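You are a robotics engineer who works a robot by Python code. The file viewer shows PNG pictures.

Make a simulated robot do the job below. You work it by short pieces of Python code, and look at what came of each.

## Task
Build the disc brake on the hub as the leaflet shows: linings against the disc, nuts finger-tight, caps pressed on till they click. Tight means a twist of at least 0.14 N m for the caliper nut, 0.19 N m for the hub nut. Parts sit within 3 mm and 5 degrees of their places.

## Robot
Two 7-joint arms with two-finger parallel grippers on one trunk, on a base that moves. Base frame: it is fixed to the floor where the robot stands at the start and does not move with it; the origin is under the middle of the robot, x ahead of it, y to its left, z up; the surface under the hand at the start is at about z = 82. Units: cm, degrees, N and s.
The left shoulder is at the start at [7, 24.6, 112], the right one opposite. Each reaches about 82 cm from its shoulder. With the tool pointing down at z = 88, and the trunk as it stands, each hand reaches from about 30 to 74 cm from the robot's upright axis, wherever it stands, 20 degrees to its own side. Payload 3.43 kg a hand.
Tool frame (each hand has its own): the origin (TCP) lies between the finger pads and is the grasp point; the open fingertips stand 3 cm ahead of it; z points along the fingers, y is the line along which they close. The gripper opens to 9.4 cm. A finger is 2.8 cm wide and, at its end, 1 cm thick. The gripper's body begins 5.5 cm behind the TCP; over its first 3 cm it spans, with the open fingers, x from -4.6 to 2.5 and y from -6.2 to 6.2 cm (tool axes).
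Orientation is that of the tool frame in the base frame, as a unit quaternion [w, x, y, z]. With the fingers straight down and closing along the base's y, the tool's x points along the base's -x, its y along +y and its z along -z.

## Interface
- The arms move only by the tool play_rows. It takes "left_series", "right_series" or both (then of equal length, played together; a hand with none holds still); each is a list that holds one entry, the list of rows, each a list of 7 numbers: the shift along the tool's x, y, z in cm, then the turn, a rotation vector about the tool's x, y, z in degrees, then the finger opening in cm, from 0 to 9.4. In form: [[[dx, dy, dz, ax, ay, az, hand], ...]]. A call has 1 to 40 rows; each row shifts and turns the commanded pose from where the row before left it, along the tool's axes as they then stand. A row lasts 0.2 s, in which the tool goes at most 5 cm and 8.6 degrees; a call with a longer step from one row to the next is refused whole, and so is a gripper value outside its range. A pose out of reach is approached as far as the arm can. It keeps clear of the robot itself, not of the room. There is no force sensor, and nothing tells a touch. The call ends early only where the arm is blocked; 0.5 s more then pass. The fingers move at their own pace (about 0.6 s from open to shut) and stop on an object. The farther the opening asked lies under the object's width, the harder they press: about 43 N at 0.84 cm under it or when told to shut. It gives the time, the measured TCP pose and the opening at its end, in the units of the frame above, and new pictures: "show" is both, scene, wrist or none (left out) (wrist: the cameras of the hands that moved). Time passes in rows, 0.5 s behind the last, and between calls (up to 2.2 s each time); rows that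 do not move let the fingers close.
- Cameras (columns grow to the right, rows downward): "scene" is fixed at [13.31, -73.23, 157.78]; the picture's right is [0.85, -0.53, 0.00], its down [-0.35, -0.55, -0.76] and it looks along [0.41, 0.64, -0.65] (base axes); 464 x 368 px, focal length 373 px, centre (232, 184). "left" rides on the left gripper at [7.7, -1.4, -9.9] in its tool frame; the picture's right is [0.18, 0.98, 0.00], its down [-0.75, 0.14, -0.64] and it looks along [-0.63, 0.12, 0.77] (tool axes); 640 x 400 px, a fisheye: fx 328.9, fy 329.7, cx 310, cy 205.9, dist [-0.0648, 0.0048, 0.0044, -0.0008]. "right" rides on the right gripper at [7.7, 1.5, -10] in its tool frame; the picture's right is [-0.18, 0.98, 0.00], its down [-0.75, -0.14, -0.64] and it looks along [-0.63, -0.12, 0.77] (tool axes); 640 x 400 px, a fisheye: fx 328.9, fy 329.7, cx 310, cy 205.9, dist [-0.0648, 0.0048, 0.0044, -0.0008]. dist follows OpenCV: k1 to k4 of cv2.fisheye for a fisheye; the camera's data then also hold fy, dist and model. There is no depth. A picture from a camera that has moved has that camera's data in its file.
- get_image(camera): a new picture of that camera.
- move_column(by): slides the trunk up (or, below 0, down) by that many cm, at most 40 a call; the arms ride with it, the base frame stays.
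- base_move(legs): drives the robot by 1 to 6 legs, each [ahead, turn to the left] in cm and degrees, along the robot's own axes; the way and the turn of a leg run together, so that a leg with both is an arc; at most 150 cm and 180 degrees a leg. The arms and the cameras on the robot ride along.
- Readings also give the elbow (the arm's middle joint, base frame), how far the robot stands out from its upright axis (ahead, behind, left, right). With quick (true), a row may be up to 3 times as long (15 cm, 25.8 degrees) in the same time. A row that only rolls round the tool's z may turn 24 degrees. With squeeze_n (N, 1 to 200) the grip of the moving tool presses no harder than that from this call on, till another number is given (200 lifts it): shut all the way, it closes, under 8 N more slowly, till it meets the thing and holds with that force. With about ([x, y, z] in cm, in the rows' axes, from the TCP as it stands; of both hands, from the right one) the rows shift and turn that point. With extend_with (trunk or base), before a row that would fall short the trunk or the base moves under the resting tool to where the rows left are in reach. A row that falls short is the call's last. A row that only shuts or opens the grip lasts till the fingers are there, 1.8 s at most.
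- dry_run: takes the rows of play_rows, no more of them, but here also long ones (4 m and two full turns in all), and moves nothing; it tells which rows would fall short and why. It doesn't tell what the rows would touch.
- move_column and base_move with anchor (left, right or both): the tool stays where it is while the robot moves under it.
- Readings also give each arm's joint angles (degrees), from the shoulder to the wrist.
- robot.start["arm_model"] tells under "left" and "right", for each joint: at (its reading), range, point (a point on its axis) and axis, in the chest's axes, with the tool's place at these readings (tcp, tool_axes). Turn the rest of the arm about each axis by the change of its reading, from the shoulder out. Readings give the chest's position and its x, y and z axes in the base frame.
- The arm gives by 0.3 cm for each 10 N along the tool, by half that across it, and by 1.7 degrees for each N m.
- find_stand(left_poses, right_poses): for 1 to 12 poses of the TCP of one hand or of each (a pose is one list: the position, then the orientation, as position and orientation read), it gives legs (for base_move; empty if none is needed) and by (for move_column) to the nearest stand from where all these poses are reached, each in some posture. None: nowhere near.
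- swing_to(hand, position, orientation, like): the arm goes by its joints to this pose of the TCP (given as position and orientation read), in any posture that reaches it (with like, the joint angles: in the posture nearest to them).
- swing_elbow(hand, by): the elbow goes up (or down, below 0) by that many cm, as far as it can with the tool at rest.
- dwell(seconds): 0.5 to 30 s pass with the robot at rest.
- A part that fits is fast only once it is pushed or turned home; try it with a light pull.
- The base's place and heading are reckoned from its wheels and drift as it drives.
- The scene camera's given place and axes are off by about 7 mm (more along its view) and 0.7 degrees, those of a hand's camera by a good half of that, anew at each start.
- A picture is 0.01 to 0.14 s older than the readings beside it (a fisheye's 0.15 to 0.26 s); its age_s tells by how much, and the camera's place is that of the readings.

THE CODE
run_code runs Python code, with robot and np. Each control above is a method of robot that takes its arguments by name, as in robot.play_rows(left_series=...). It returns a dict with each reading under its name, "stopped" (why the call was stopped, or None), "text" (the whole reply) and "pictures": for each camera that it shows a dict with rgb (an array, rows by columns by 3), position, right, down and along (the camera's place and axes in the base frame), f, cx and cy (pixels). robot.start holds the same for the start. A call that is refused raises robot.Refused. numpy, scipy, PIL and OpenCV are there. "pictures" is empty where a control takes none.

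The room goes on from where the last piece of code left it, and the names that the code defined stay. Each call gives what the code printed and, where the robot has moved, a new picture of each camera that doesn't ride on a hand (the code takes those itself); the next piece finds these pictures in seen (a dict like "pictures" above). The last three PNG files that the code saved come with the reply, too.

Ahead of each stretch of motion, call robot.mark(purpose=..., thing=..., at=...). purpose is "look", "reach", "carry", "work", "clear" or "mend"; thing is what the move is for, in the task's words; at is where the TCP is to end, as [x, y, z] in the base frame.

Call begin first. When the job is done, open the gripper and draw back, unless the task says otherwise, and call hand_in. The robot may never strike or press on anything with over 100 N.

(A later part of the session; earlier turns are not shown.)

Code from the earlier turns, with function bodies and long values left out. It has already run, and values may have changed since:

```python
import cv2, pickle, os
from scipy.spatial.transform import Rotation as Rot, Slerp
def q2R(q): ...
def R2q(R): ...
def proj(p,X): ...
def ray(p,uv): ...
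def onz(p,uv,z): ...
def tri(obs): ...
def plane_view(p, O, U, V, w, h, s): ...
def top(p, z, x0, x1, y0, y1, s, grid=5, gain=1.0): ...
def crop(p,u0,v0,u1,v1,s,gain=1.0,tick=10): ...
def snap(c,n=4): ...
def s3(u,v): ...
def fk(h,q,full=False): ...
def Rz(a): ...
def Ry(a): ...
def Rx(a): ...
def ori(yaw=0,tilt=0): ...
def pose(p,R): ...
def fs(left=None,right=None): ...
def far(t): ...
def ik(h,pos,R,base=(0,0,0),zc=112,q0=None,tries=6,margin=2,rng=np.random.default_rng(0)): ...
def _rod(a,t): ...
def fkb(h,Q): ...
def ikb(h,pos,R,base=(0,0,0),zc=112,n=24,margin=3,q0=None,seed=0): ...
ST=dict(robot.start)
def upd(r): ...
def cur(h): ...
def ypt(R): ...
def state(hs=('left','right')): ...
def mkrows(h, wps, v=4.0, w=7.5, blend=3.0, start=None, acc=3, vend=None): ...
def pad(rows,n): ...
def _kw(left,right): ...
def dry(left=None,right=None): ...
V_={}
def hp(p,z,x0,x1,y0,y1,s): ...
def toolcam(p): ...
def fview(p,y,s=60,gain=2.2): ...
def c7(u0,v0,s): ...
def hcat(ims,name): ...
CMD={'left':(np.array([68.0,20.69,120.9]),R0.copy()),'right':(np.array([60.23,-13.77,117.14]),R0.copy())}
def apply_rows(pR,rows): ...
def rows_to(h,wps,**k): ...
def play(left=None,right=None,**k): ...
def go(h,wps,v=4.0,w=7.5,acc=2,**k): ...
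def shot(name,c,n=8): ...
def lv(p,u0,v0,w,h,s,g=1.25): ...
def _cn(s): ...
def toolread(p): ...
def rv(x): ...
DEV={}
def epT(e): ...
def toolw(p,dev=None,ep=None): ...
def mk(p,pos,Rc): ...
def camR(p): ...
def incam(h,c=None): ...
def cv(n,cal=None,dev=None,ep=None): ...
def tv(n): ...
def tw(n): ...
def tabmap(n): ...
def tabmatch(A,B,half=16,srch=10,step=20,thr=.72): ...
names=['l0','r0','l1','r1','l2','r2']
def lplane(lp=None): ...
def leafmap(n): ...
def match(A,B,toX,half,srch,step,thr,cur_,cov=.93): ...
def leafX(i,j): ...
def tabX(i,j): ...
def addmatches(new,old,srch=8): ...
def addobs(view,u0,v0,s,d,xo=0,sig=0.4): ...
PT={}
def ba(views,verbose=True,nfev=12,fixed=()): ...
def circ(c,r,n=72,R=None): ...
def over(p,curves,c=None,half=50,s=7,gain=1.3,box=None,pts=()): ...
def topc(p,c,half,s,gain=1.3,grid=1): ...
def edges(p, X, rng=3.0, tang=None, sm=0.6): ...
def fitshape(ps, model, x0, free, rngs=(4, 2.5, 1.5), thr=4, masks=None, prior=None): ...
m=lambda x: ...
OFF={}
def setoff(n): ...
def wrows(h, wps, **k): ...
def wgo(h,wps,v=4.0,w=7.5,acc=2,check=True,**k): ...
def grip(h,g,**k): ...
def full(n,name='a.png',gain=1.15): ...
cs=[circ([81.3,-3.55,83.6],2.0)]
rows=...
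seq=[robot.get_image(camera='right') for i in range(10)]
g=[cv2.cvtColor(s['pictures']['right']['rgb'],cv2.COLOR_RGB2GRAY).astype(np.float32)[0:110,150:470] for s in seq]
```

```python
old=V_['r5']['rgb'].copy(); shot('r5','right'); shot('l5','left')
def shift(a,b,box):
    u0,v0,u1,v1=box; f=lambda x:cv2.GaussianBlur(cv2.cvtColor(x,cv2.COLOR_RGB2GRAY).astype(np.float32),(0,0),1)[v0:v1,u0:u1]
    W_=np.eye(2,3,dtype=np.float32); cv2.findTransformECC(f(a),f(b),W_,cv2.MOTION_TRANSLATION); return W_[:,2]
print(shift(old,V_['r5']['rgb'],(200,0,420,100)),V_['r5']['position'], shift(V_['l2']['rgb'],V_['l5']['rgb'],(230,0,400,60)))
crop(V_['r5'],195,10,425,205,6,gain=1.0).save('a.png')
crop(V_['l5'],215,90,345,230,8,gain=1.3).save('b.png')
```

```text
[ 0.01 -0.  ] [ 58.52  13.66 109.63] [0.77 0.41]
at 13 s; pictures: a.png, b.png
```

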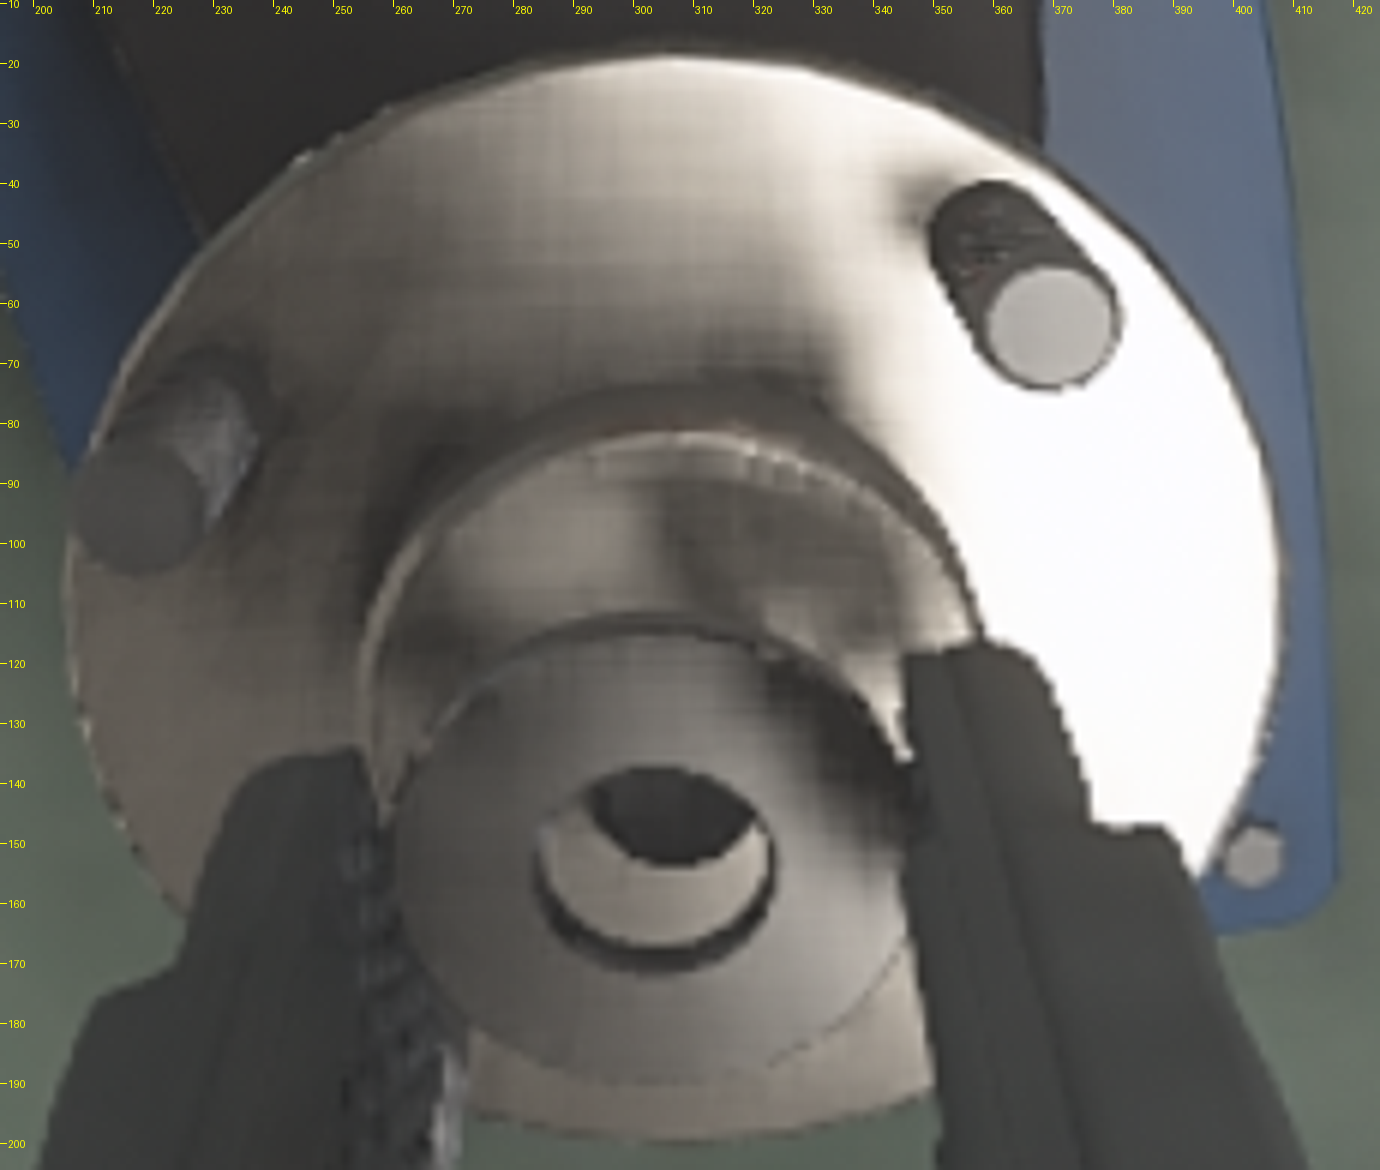

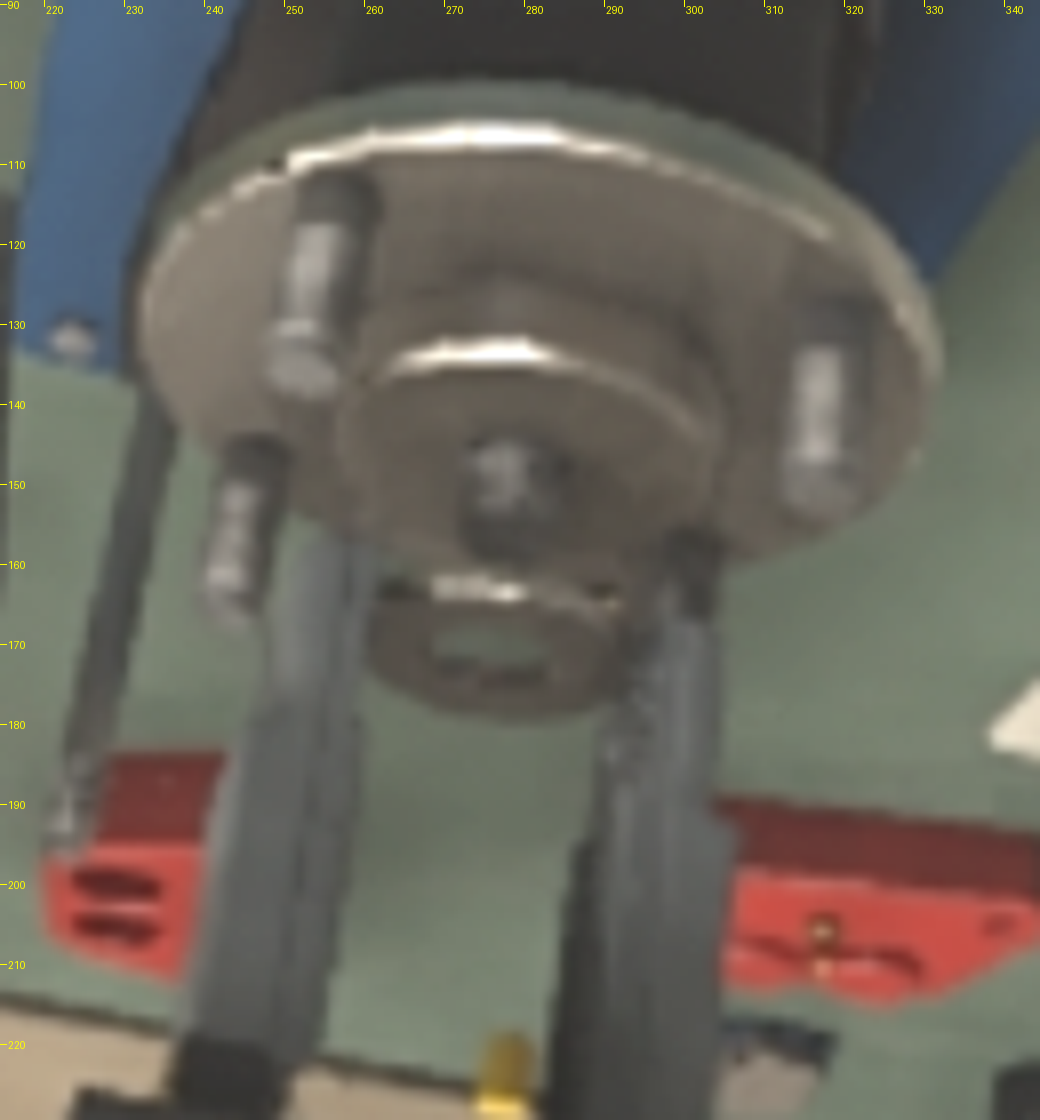

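```python
addobs('r5',195,10,6,dict(w_nr=(1052,324),w_fr=(140,510),b_nl=(1252,858)))
addobs('l5',215,90,8,dict(w_nl=(302,369),w_fl=(819,488),w_nr=(232,601),b_nr=(72,340),c_n=(65,838)),sig=.5)
addmatches(['r3','r5','l5'],names); names+=['r3','r5','l5']
ba(names); setoff('r5')
print(tri([(cv('r5'),(195+654/6-.5,10+868/6-.5)),(cv('l5'),(215+487/8-.5,90+648/8-.5))]))
t,R=tw('r5')
x,n,e=fitshape([cv('r5')],lambda x:[circ(x[:3],x[3],90)],[60.2,21.3,t[2]-2.35,.9],[0,1,3],masks=lambda a,b,X:X[:,1]<30);print('hole',x,n,e)
H=PT['sp'][:2]
x2,n,e=fitshape([cv('r5')],lambda x:[circ(x[:3],x[3],120)],[*H,92.8,5.9],[0,1,3]);print('flange',x2,n,e)
cs=[circ(x[:3],x[3]),circ(x[:3],1.95),circ(PT['sp'],.7),circ(x2[:3],x2[3],120),circ([*H,94.1],2.7)]+[circ(PT[k],.55,24) for k in['w_nr','w_fr','w_nl','w_fl']]
over(cv('r5'),cs,box=(195,10,425,205),s=6,gain=1).save('a.png'); over(cv('l5'),cs,box=(215,90,345,200),s=8).save('b.png')
```

```text
it 4 cost 435
left [ 0.13 -0.42 -0.41 -0.53 -0.16 -0.31] +- [0.03 0.02 0.05 0.04 0.05 0.06]
right [-0.21  0.06 -0.13 -0.46 -0.06 -0.47] +- [0.03 0.02 0.05 0.04 0.05 0.06]
zt [81.93] +- [0.06]
lp [-2.01  4.96 -0.04] +- [0.05 0.04 0.07]
fin [1.37 0.11 0.31] +- [0.01 0.02 0.02]
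('ep', 0) [0.11 0.08 0.03] +- [0.07 0.07 0.06]
l0 [-0.    0.02 -0.01  0.06  0.05  0.02]
r0 [ 0.01 -0.02  0.01  0.05  0.   -0.03]
l1 [-0.04  0.13 -0.   -0.01 -0.02 -0.08]
r1 [-0.05  0.08  0.09  0.01 -0.07  0.06]
l2 [-0.02 -0.06 -0.08 -0.01  0.02  0.  ]
r2 [ 0.03 -0.05 -0.11  0.05 -0.02 -0.04]
r3 [ 0.04 -0.03  0.01  0.05  0.02 -0.03]
r5 [ 0.05 -0.06  0.17 -0.09 -0.12  0.03]
l5 [-0.01 -0.02 -0.08 -0.03  0.05  0.06]
b_nr [53.08  4.98 83.52] [0.06 0.06 0.08] {}
b_nl [52.42 30.58 83.59] [0.05 0.05 0.07] {}
b_fr [67.93  5.32 83.47] [0.07 0.05 0.13] {}
b_fl [67.19 30.98 83.58] [0.06 0.05 0.09] {}
sp [60.1  21.46 95.76] [0.05 0.05 0.06] {}
w_nr [56.63 17.88 95.84] [0.04 0.04 0.06] {'r1': 3.0, 'l5': 2.4}
w_nl [56.44 24.94 95.96] [0.04 0.05 0.06] {}
w_fr [63.68 18.02 95.91] [0.04 0.04 0.07] {'l1': 1.6, 'r5': 2.2}
w_fl [63.51 25.13 95.89] [0.04 0.04 0.06] {}
c_n [55.3   7.37 95.95] [0.05 0.05 0.07] {'l0': 1.6, 'l2': 1.9, 'l5': 2.9}
c_f [65.67  7.64 95.92] [0.05 0.05 0.07] {'l0': 2.0, 'r1': 1.6, 'l1': 1.7}
tab 924 mad 0.55; leaf 992 mad 0.16; fin 34 mad 1.02; 
r5 tool [60.18 21.35 99.85] [90.02 -0.15 -0.12] off [0.04 0.18 0.38] [0.02 0.11 0.02]
(array([60.14, 21.21, 97.28]), [1.302076662647892, 0.5176916676546933])
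hole [60.17 21.15 97.5   0.91] 69 0.22
flange [60.16 21.52 92.8   5.93] 72 0.38
at 13 s; pictures: a.png, b.png
```

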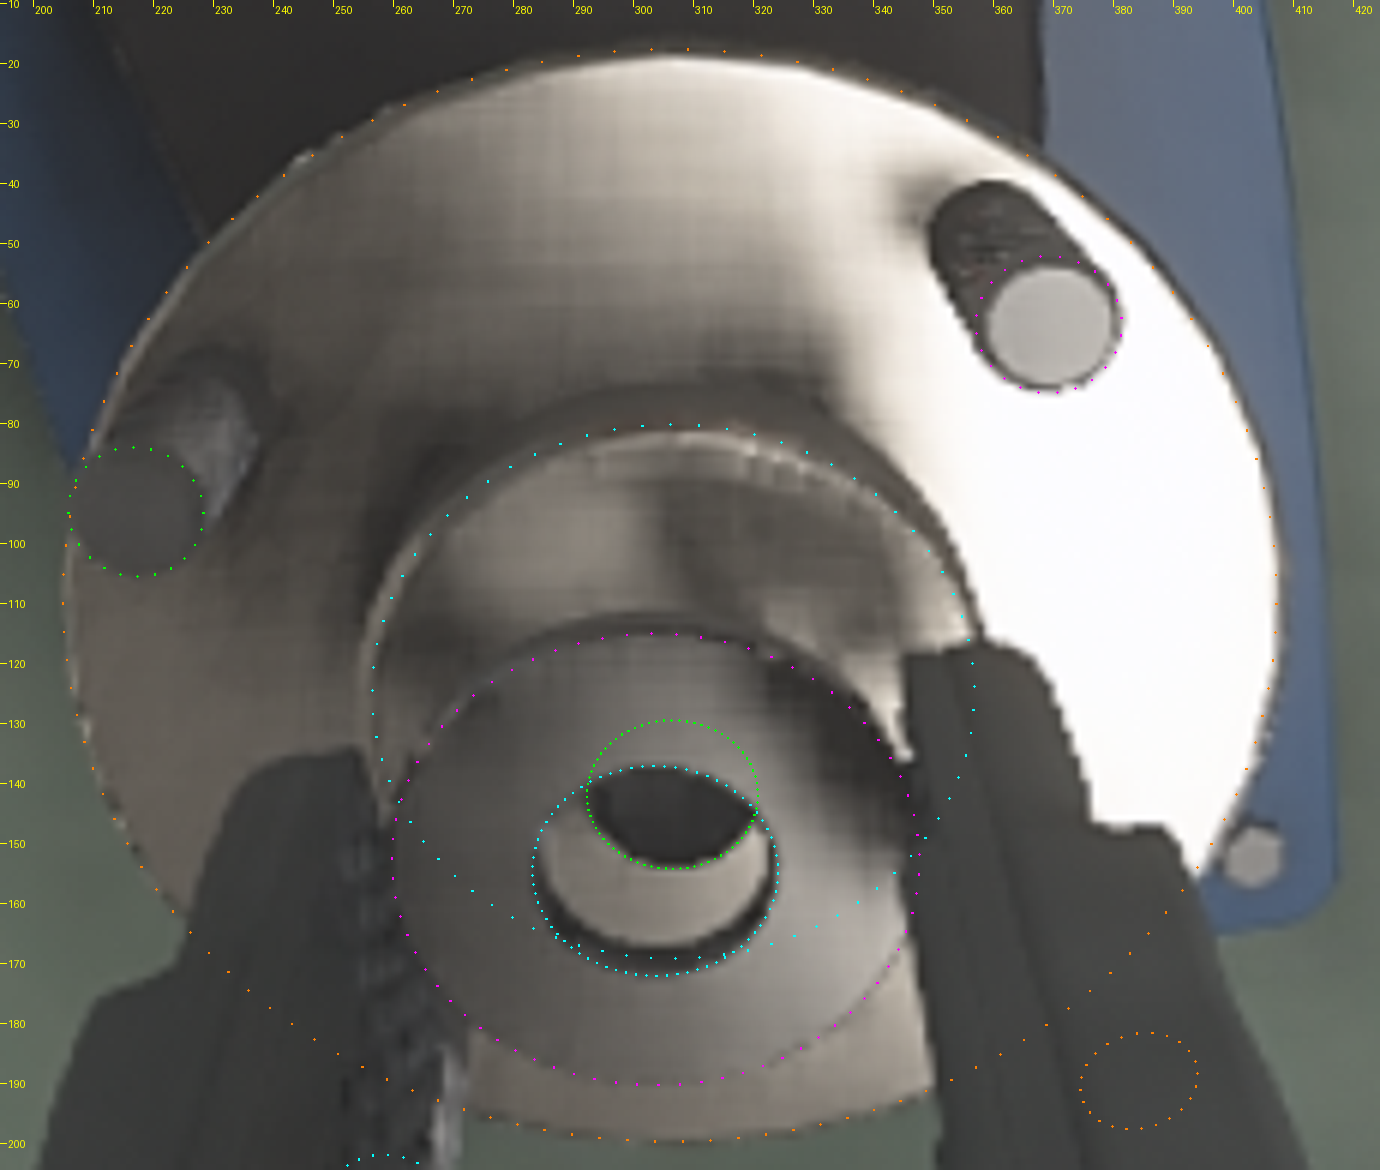

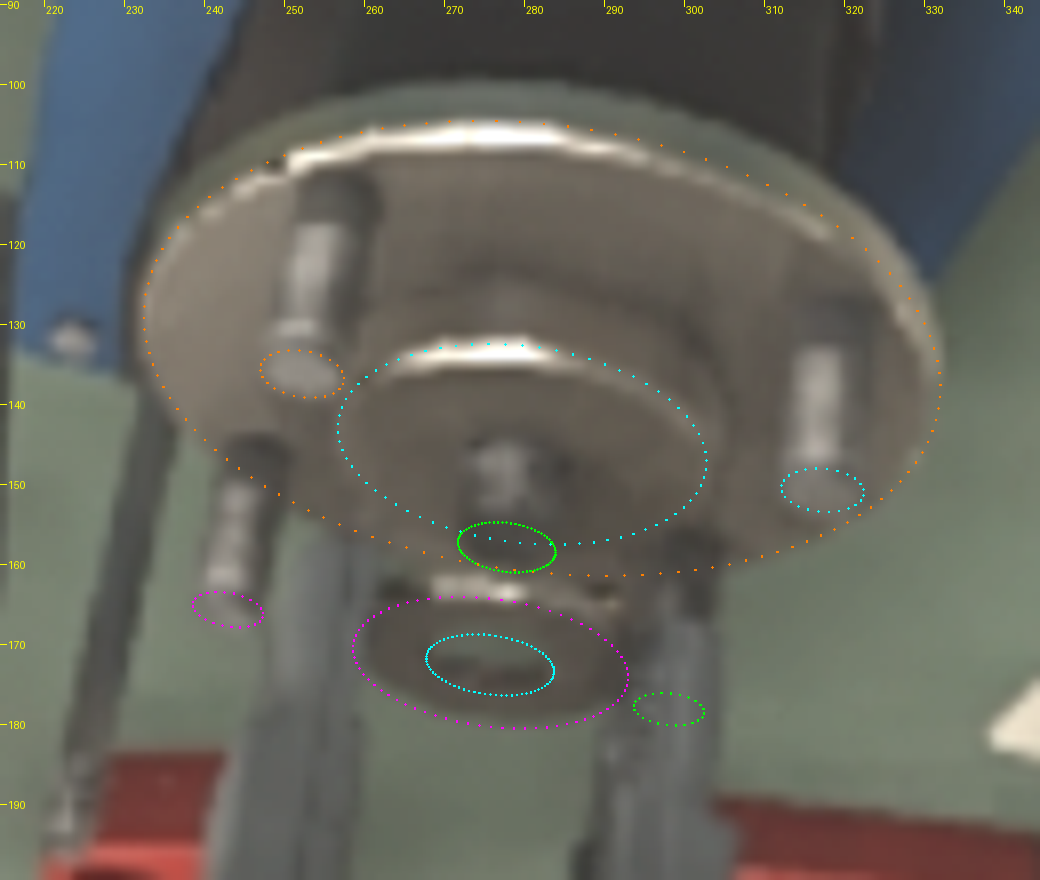

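```python
def rel(h,wps,v=2.0,acc=2,w=7.5,**k):
    # waypoints as world offsets from the present commanded pose: (d,[grip],[speed])
    p,R=CMD[h]; out=[]
    for wp in wps: out.append((p+np.array(wp[0],float),R,wp[1] if len(wp)>1 else None,wp[2] if len(wp)>2 else v))
    return play(**{h:rows_to(h,out,acc=acc,w=w)},**k)
rel('right',[((-.05,.2,-.7),),((-.05,.2,-2.55),)],v=1.0)
shot('r6','right',4); shot('l6','left',4)
hcat([crop(V_['r6'],235,80,385,215,5),crop(V_['l6'],230,100,330,200,7,gain=1.3)],'a.png')
crop(V_['r0'],165,90,225,150,12,gain=1.2).save('b.png')
```

```text
right cmd [60.08 21.37 96.92] meas-cmd [-0.03  0.2   0.34] rot [0.17 0.22 0.  ] gap 3.87 q [113.  -9.  78.  83. -38. -93.  25.] chest z 111.96
at 15 s; pictures: scene, a.png, b.png
```

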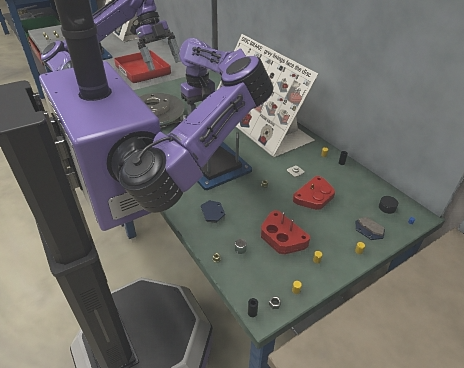

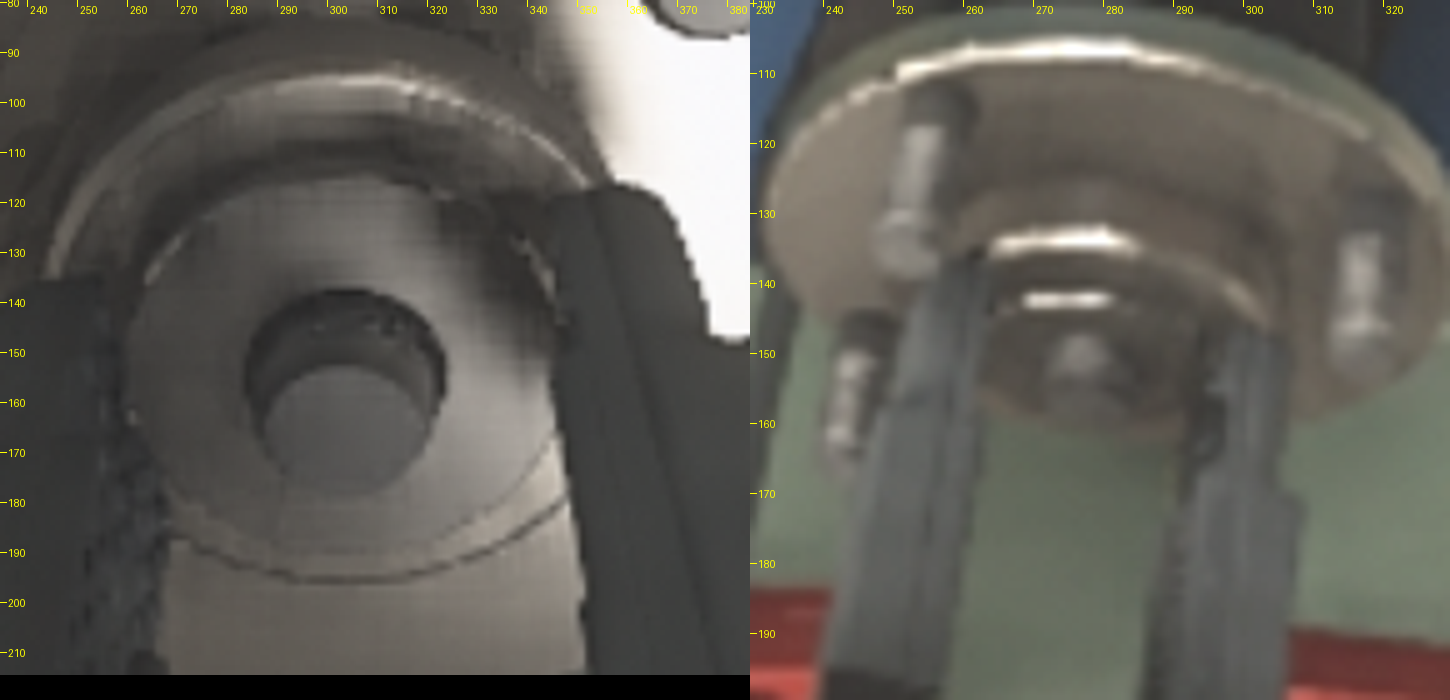

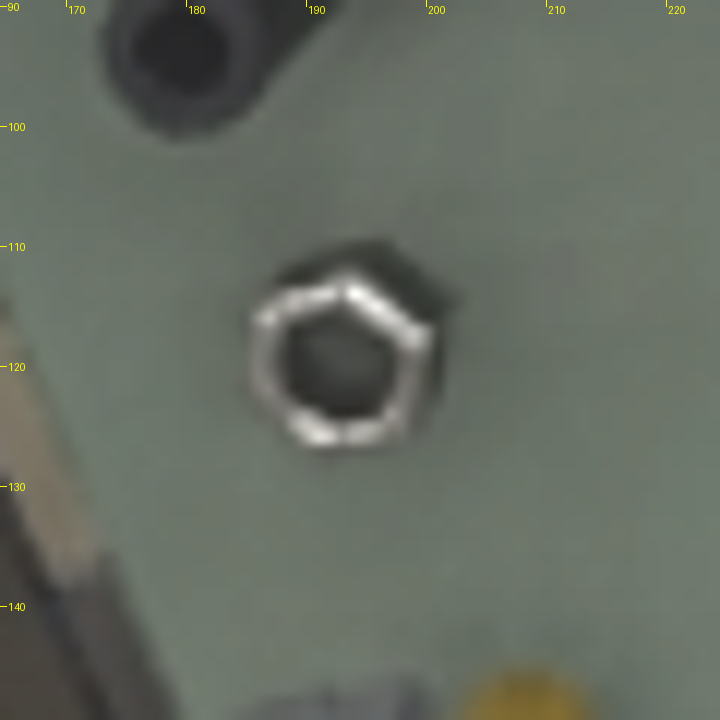

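```python
print('hub nut',tri([(cv('r0'),(192.7,119.5)),(cv('l0'),(33.5,39.3))]))
c=[46.1,-38.8,83.1]
hcat([topc(cv('r0'),c,8,45),topc(cv('r1'),c,8,45)],'a.png')
for zc in (112,117,120,123,126):
    e,Q=ikb('right',(46.1,-38.8,85.3),ori(0),(22.55,5.8,0),zc,n=40); ok=e<.1; print(zc,e.min().round(2),ok.sum(), Q[ok][:3].round(0))
rows=wrows('right',[((60.1,21.5,103),ori(90)),((58,8,104),ori(70)),((47,-33,100),ori(5)),((46.1,-38.8,93),ori(0))])
dry(right=rows)
```

```text
hub nut (array([ 46.67, -38.93,  82.55]), [0.23688378782560737, 0.19206194234182744])
112 0.0 38 [[ 105.  133.   64.  140.  -74. -108.   44.]
 [ 167.   25.  -48.  140.  -24.  -16.  -21.]
 [ 138.   -1.  -49.  140. -115.   37.   59.]]
117 0.0 38 [[ 100.  129.   57.  137.  -85.  -93.   40.]
 [ 167.   41.  -47.  137.  -75.  -18.   26.]
 [ 133.   10.  -43.  137. -100.   28.   48.]]
120 0.0 39 [[ 97. 125.  53. 134. -91. -84.  39.]
 [167.  51. -48. 134. -91. -23.  40.]
 [127.  13. -40. 134. -89.  28.  40.]]
123 0.0 39 [[ 93. 120.  50. 130. -96. -75.  38.]
 [167.  59. -48. 130. -99. -28.  47.]
 [121.  15. -36. 130. -81.  29.  33.]]
126 0.0 39 [[  90.  114.   47.  126. -101.  -66.   39.]
 [ 167.   67.  -49.  126. -105.  -32.   50.]
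 [ 114.   16.  -33.  126.  -75.   30.   29.]]
DRY right hand would fall short: row 12, 13, 14, 15, 16 (row 12: joint 4 at its end (1 is at the shoulder); short by 0.8 cm and 1.0 degrees; another posture of the arm reaches the last pose; with extend_with the robot looks for a place from which the rows are in reach)
at 15 s; pictures: scene, a.png
```

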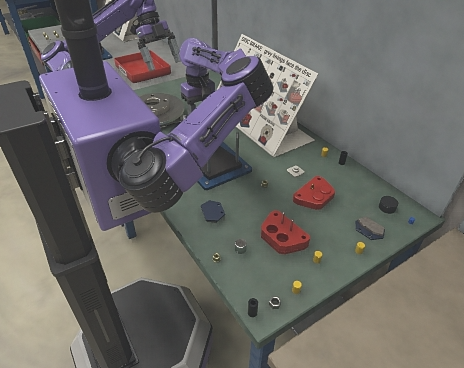

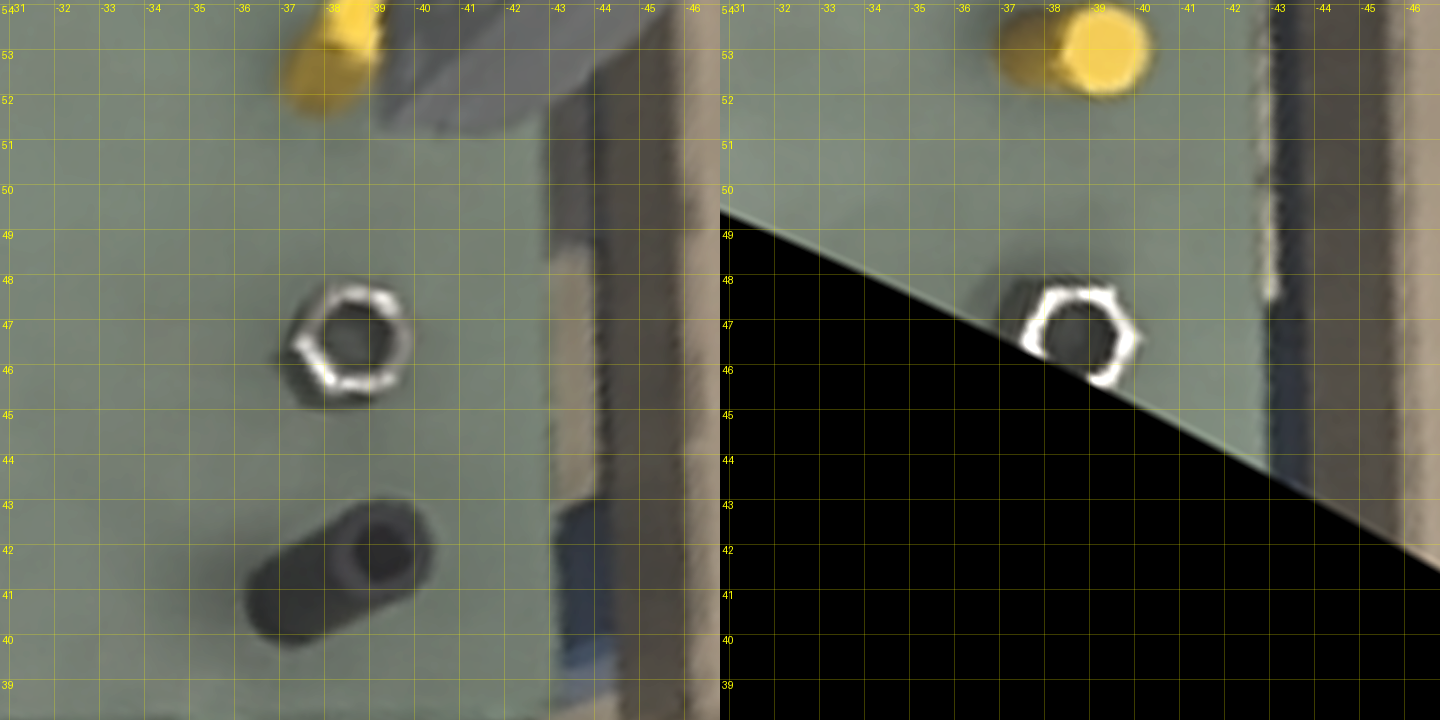

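```python
setoff('r6')
rows=[[0,0,0,0,0,0,4.9]]+mkrows('right',[(CMD['right'][0]+[0,0,5],None,4.9,3),((59,8,103),ori(60),4.9),((56.5,-26,99),ori(0),4.6),((48.5,-37,95),ori(-26),4.4),((46.5,-38.9,90.5),ori(-26),4.4,3)],start=CMD['right'],acc=2)
rows=[r[:6]+[max(r[6],4.9) if i<5 else r[6]] for i,r in enumerate(rows)]
t=dry(right=rows)['text']
if 'every row' in t:
    robot.mark(purpose='clear',thing='washer',at=[60.1,21.5,102]); play(right=rows[:4])
```

```text
r6 tool [60.07 21.61 97.24] [89.97 -0.03 -0.03] off [-0.01  0.24  0.32] [ 0.14  0.19 -0.03]
DRY every row is in reach
right cmd [ 59.97  20.   101.62] meas-cmd [ 0.05 -0.04  0.02] rot [ 0.07 -0.21  0.31] gap 4.85 q [118.  -6.  80.  85. -32. -97.  28.] chest z 111.95
at 16 s; pictures: scene
```

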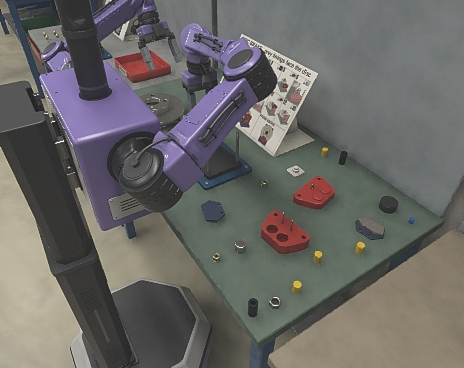

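```python
robot.mark(purpose='reach',thing='hub nut',at=[46.55,-38.7,85.2])
rows=mkrows('right',[((59,8,103),ori(60),4.9),((56.5,-26,99),ori(0),4.6),((48.5,-37,95),ori(-26),4.4),((46.5,-38.9,90.5),ori(-26),4.4,3)],start=CMD['right'],acc=2)
play(right=rows)
shot('r7','right'); shot('l7','left'); full('r7')
over(cv('l7'),[circ([*H,94.4],1.95)],box=(230,100,330,190),s=8).save('b.png')
```

```text
right cmd [ 46.5 -38.9  90.5] meas-cmd [-0.16 -0.07  0.12] rot [ 0.31 -0.19  0.35] gap 4.45 q [ 121.  136.   66.  142.  -55. -135.   84.] chest z 111.91
at 21 s; pictures: scene, a.png, b.png
```

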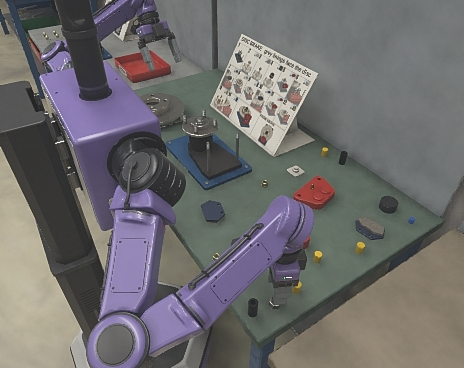

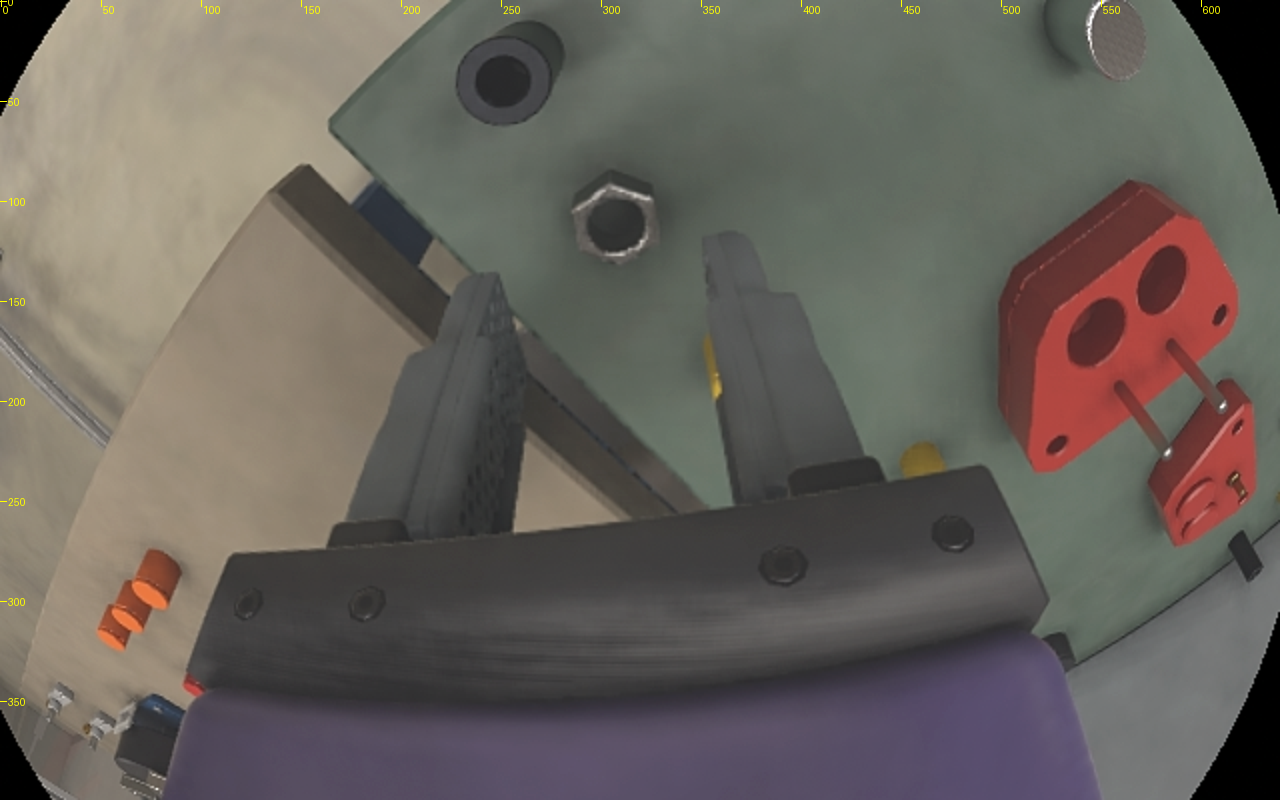

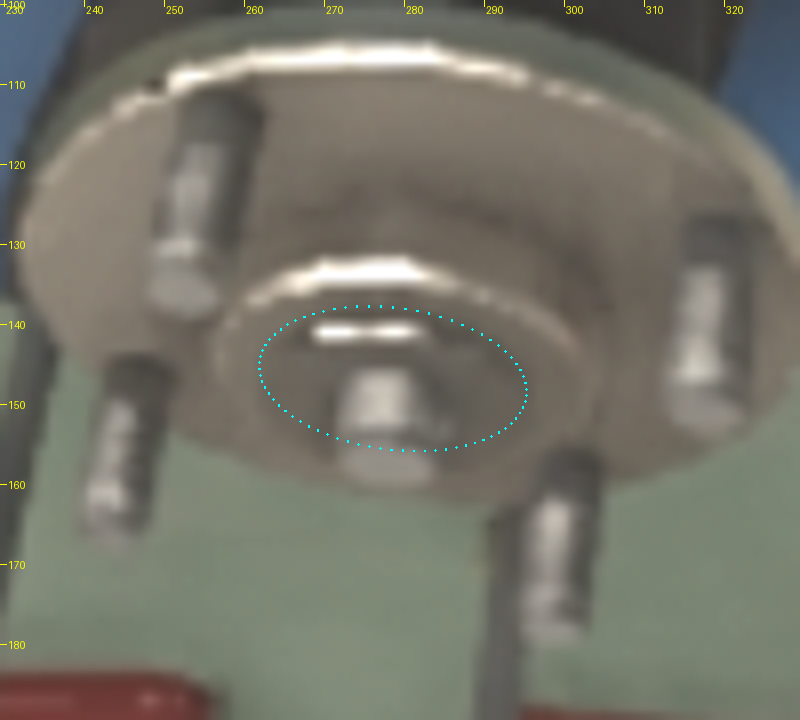

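```python
addmatches(['r7'],names); names+=['r7']; ba(names,False); setoff('r7'); print(DEV['r7'])
def hexa(c,af,ang,n=8):
    r=af/np.sqrt(3); a=np.radians(ang+30+60*np.arange(7)); Q=np.stack([r*np.cos(a),r*np.sin(a),0*a],1)
    return np.asarray(c,float)+np.concatenate([Q[i]+(Q[i+1]-Q[i])*((np.arange(n)+.5)/n)[:,None] for i in range(6)])
print(tri([(cv('r7'),(308,112)),(cv('r0'),(192.7,119.5)),(cv('l0'),(33.5,39.3))]))
c=np.array([46.55,-38.75,83.0])
cs=[hexa(c,2.2,64),hexa([c[0],c[1],81.93],2.2,64),circ(c,.8)]
hcat([over(cv('r7'),cs,c,35,10),topc(cv('r7'),c,2.5,140)],'a.png')
```

```text
r7 tool [ 46.37 -38.93  90.64] [-25.64  -0.02   0.32] off [-0.13 -0.03  0.14] [ 0.3  -0.13  0.36]
[ 0.01  0.04  0.01  0.01  0.01 -0.01]
(array([ 46.63, -38.88,  82.64]), [0.5229133860662919, 0.3810529432006986, 0.19034666330282957])
at 21 s; pictures: a.png
```

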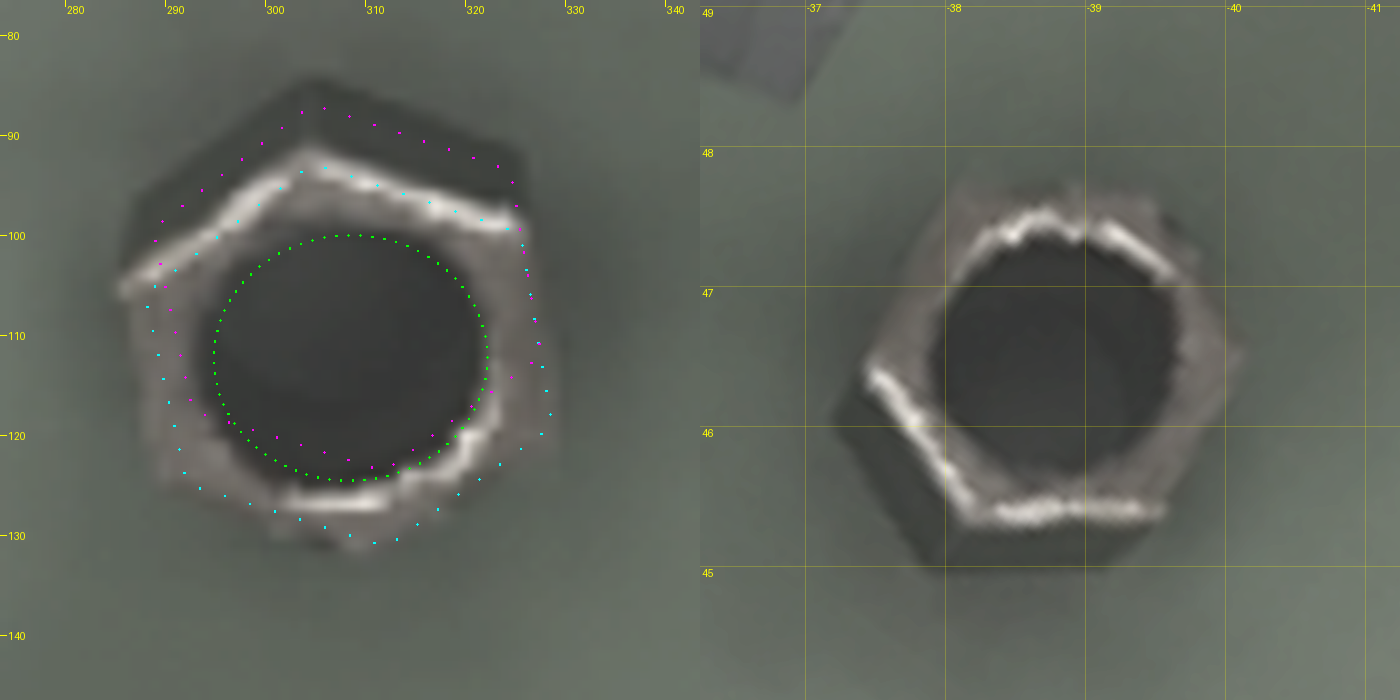

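```python
r=wgo('right',[((46.45,-38.75,87.5),ori(-27.5),4.0),((46.45,-38.75,85.25),ori(-27.5),4.0,1.5)],v=2.5)
if r:
    shot('r8a','right',3)
    grip('right',0,squeeze_n=20)
    shot('r8','right'); setoff('r8')
    hcat([crop(V_['r8a'],240,95,370,215,5,gain=1.3),crop(V_['r8'],240,95,370,215,5,gain=1.3)],'a.png')
```

```text
right cmd [ 46.58 -38.72  85.11] meas-cmd [0.   0.13 0.15] rot [-0.09 -0.27  0.09] gap 4.04 q [ 118.  136.   57.  140.  -73. -119.   76.] chest z 111.89
right cmd [ 46.58 -38.72  85.11] meas-cmd [0.   0.14 0.13] rot [-0.09 -0.27  0.09] gap 2.35 q [ 118.  136.   57.  140.  -73. -119.   76.] chest z 111.89
r8 tool [ 46.52 -38.69  85.25] [-27.73   0.22  -0.23] off [-0.06  0.02  0.14] [-0.01 -0.22  0.13]
at 24 s; pictures: scene, a.png
```

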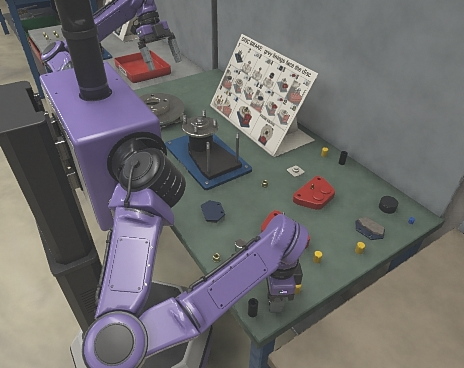

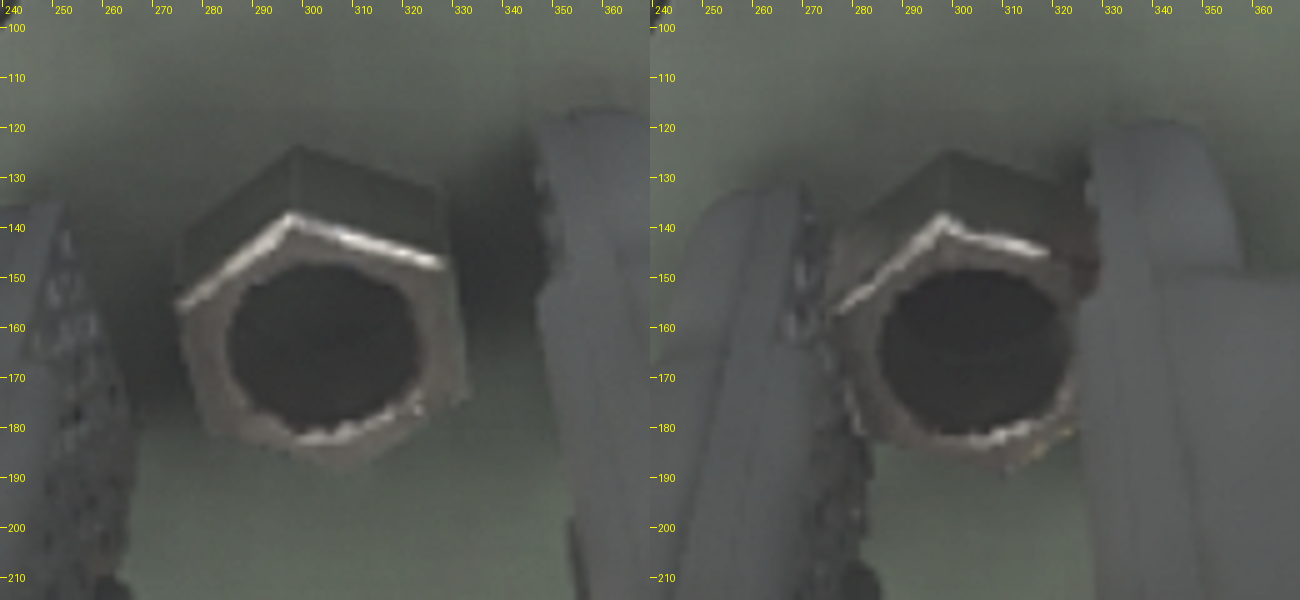

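```python
robot.mark(purpose='carry',thing='hub nut',at=[60.1,21.45,98.5])
OFF['right']=(np.array([-0.03,0.08,0.18]),np.eye(3))
rows=wrows('right',[((47,-38.7,91),ori(-27.5)),((50,-36,96),ori(5)),((56.5,-26,100),ori(65)),((59,6,104),ori(195)),((60.1,21.45,102),ori(265)),((60.1,21.45,99.7),ori(265),None,2)],acc=2,w=8.4,v=4.5)
print(len(rows))
t=dry(right=rows[:40])['text']
```

```text
40
DRY every row is in reach
at 24 s; pictures: scene
```

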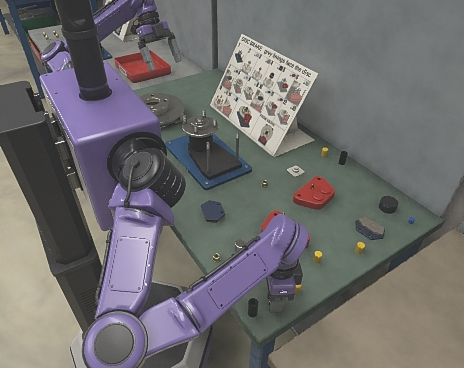

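```python
play(right=rows)
shot('r9','right'); shot('l9','left')
crop(V_['r9'],195,10,425,205,6,gain=1.2).save('a.png')
crop(V_['l9'],215,90,345,230,8,gain=1.3).save('b.png')
```

```text
right cmd [60.13 21.37 99.52] meas-cmd [-0.14  0.12  0.41] rot [-0.08  0.08  0.06] gap 2.35 q [  88.  -10.  103.   82.  -48. -128. -128.] chest z 112.16
at 32 s; pictures: scene, a.png, b.png
```

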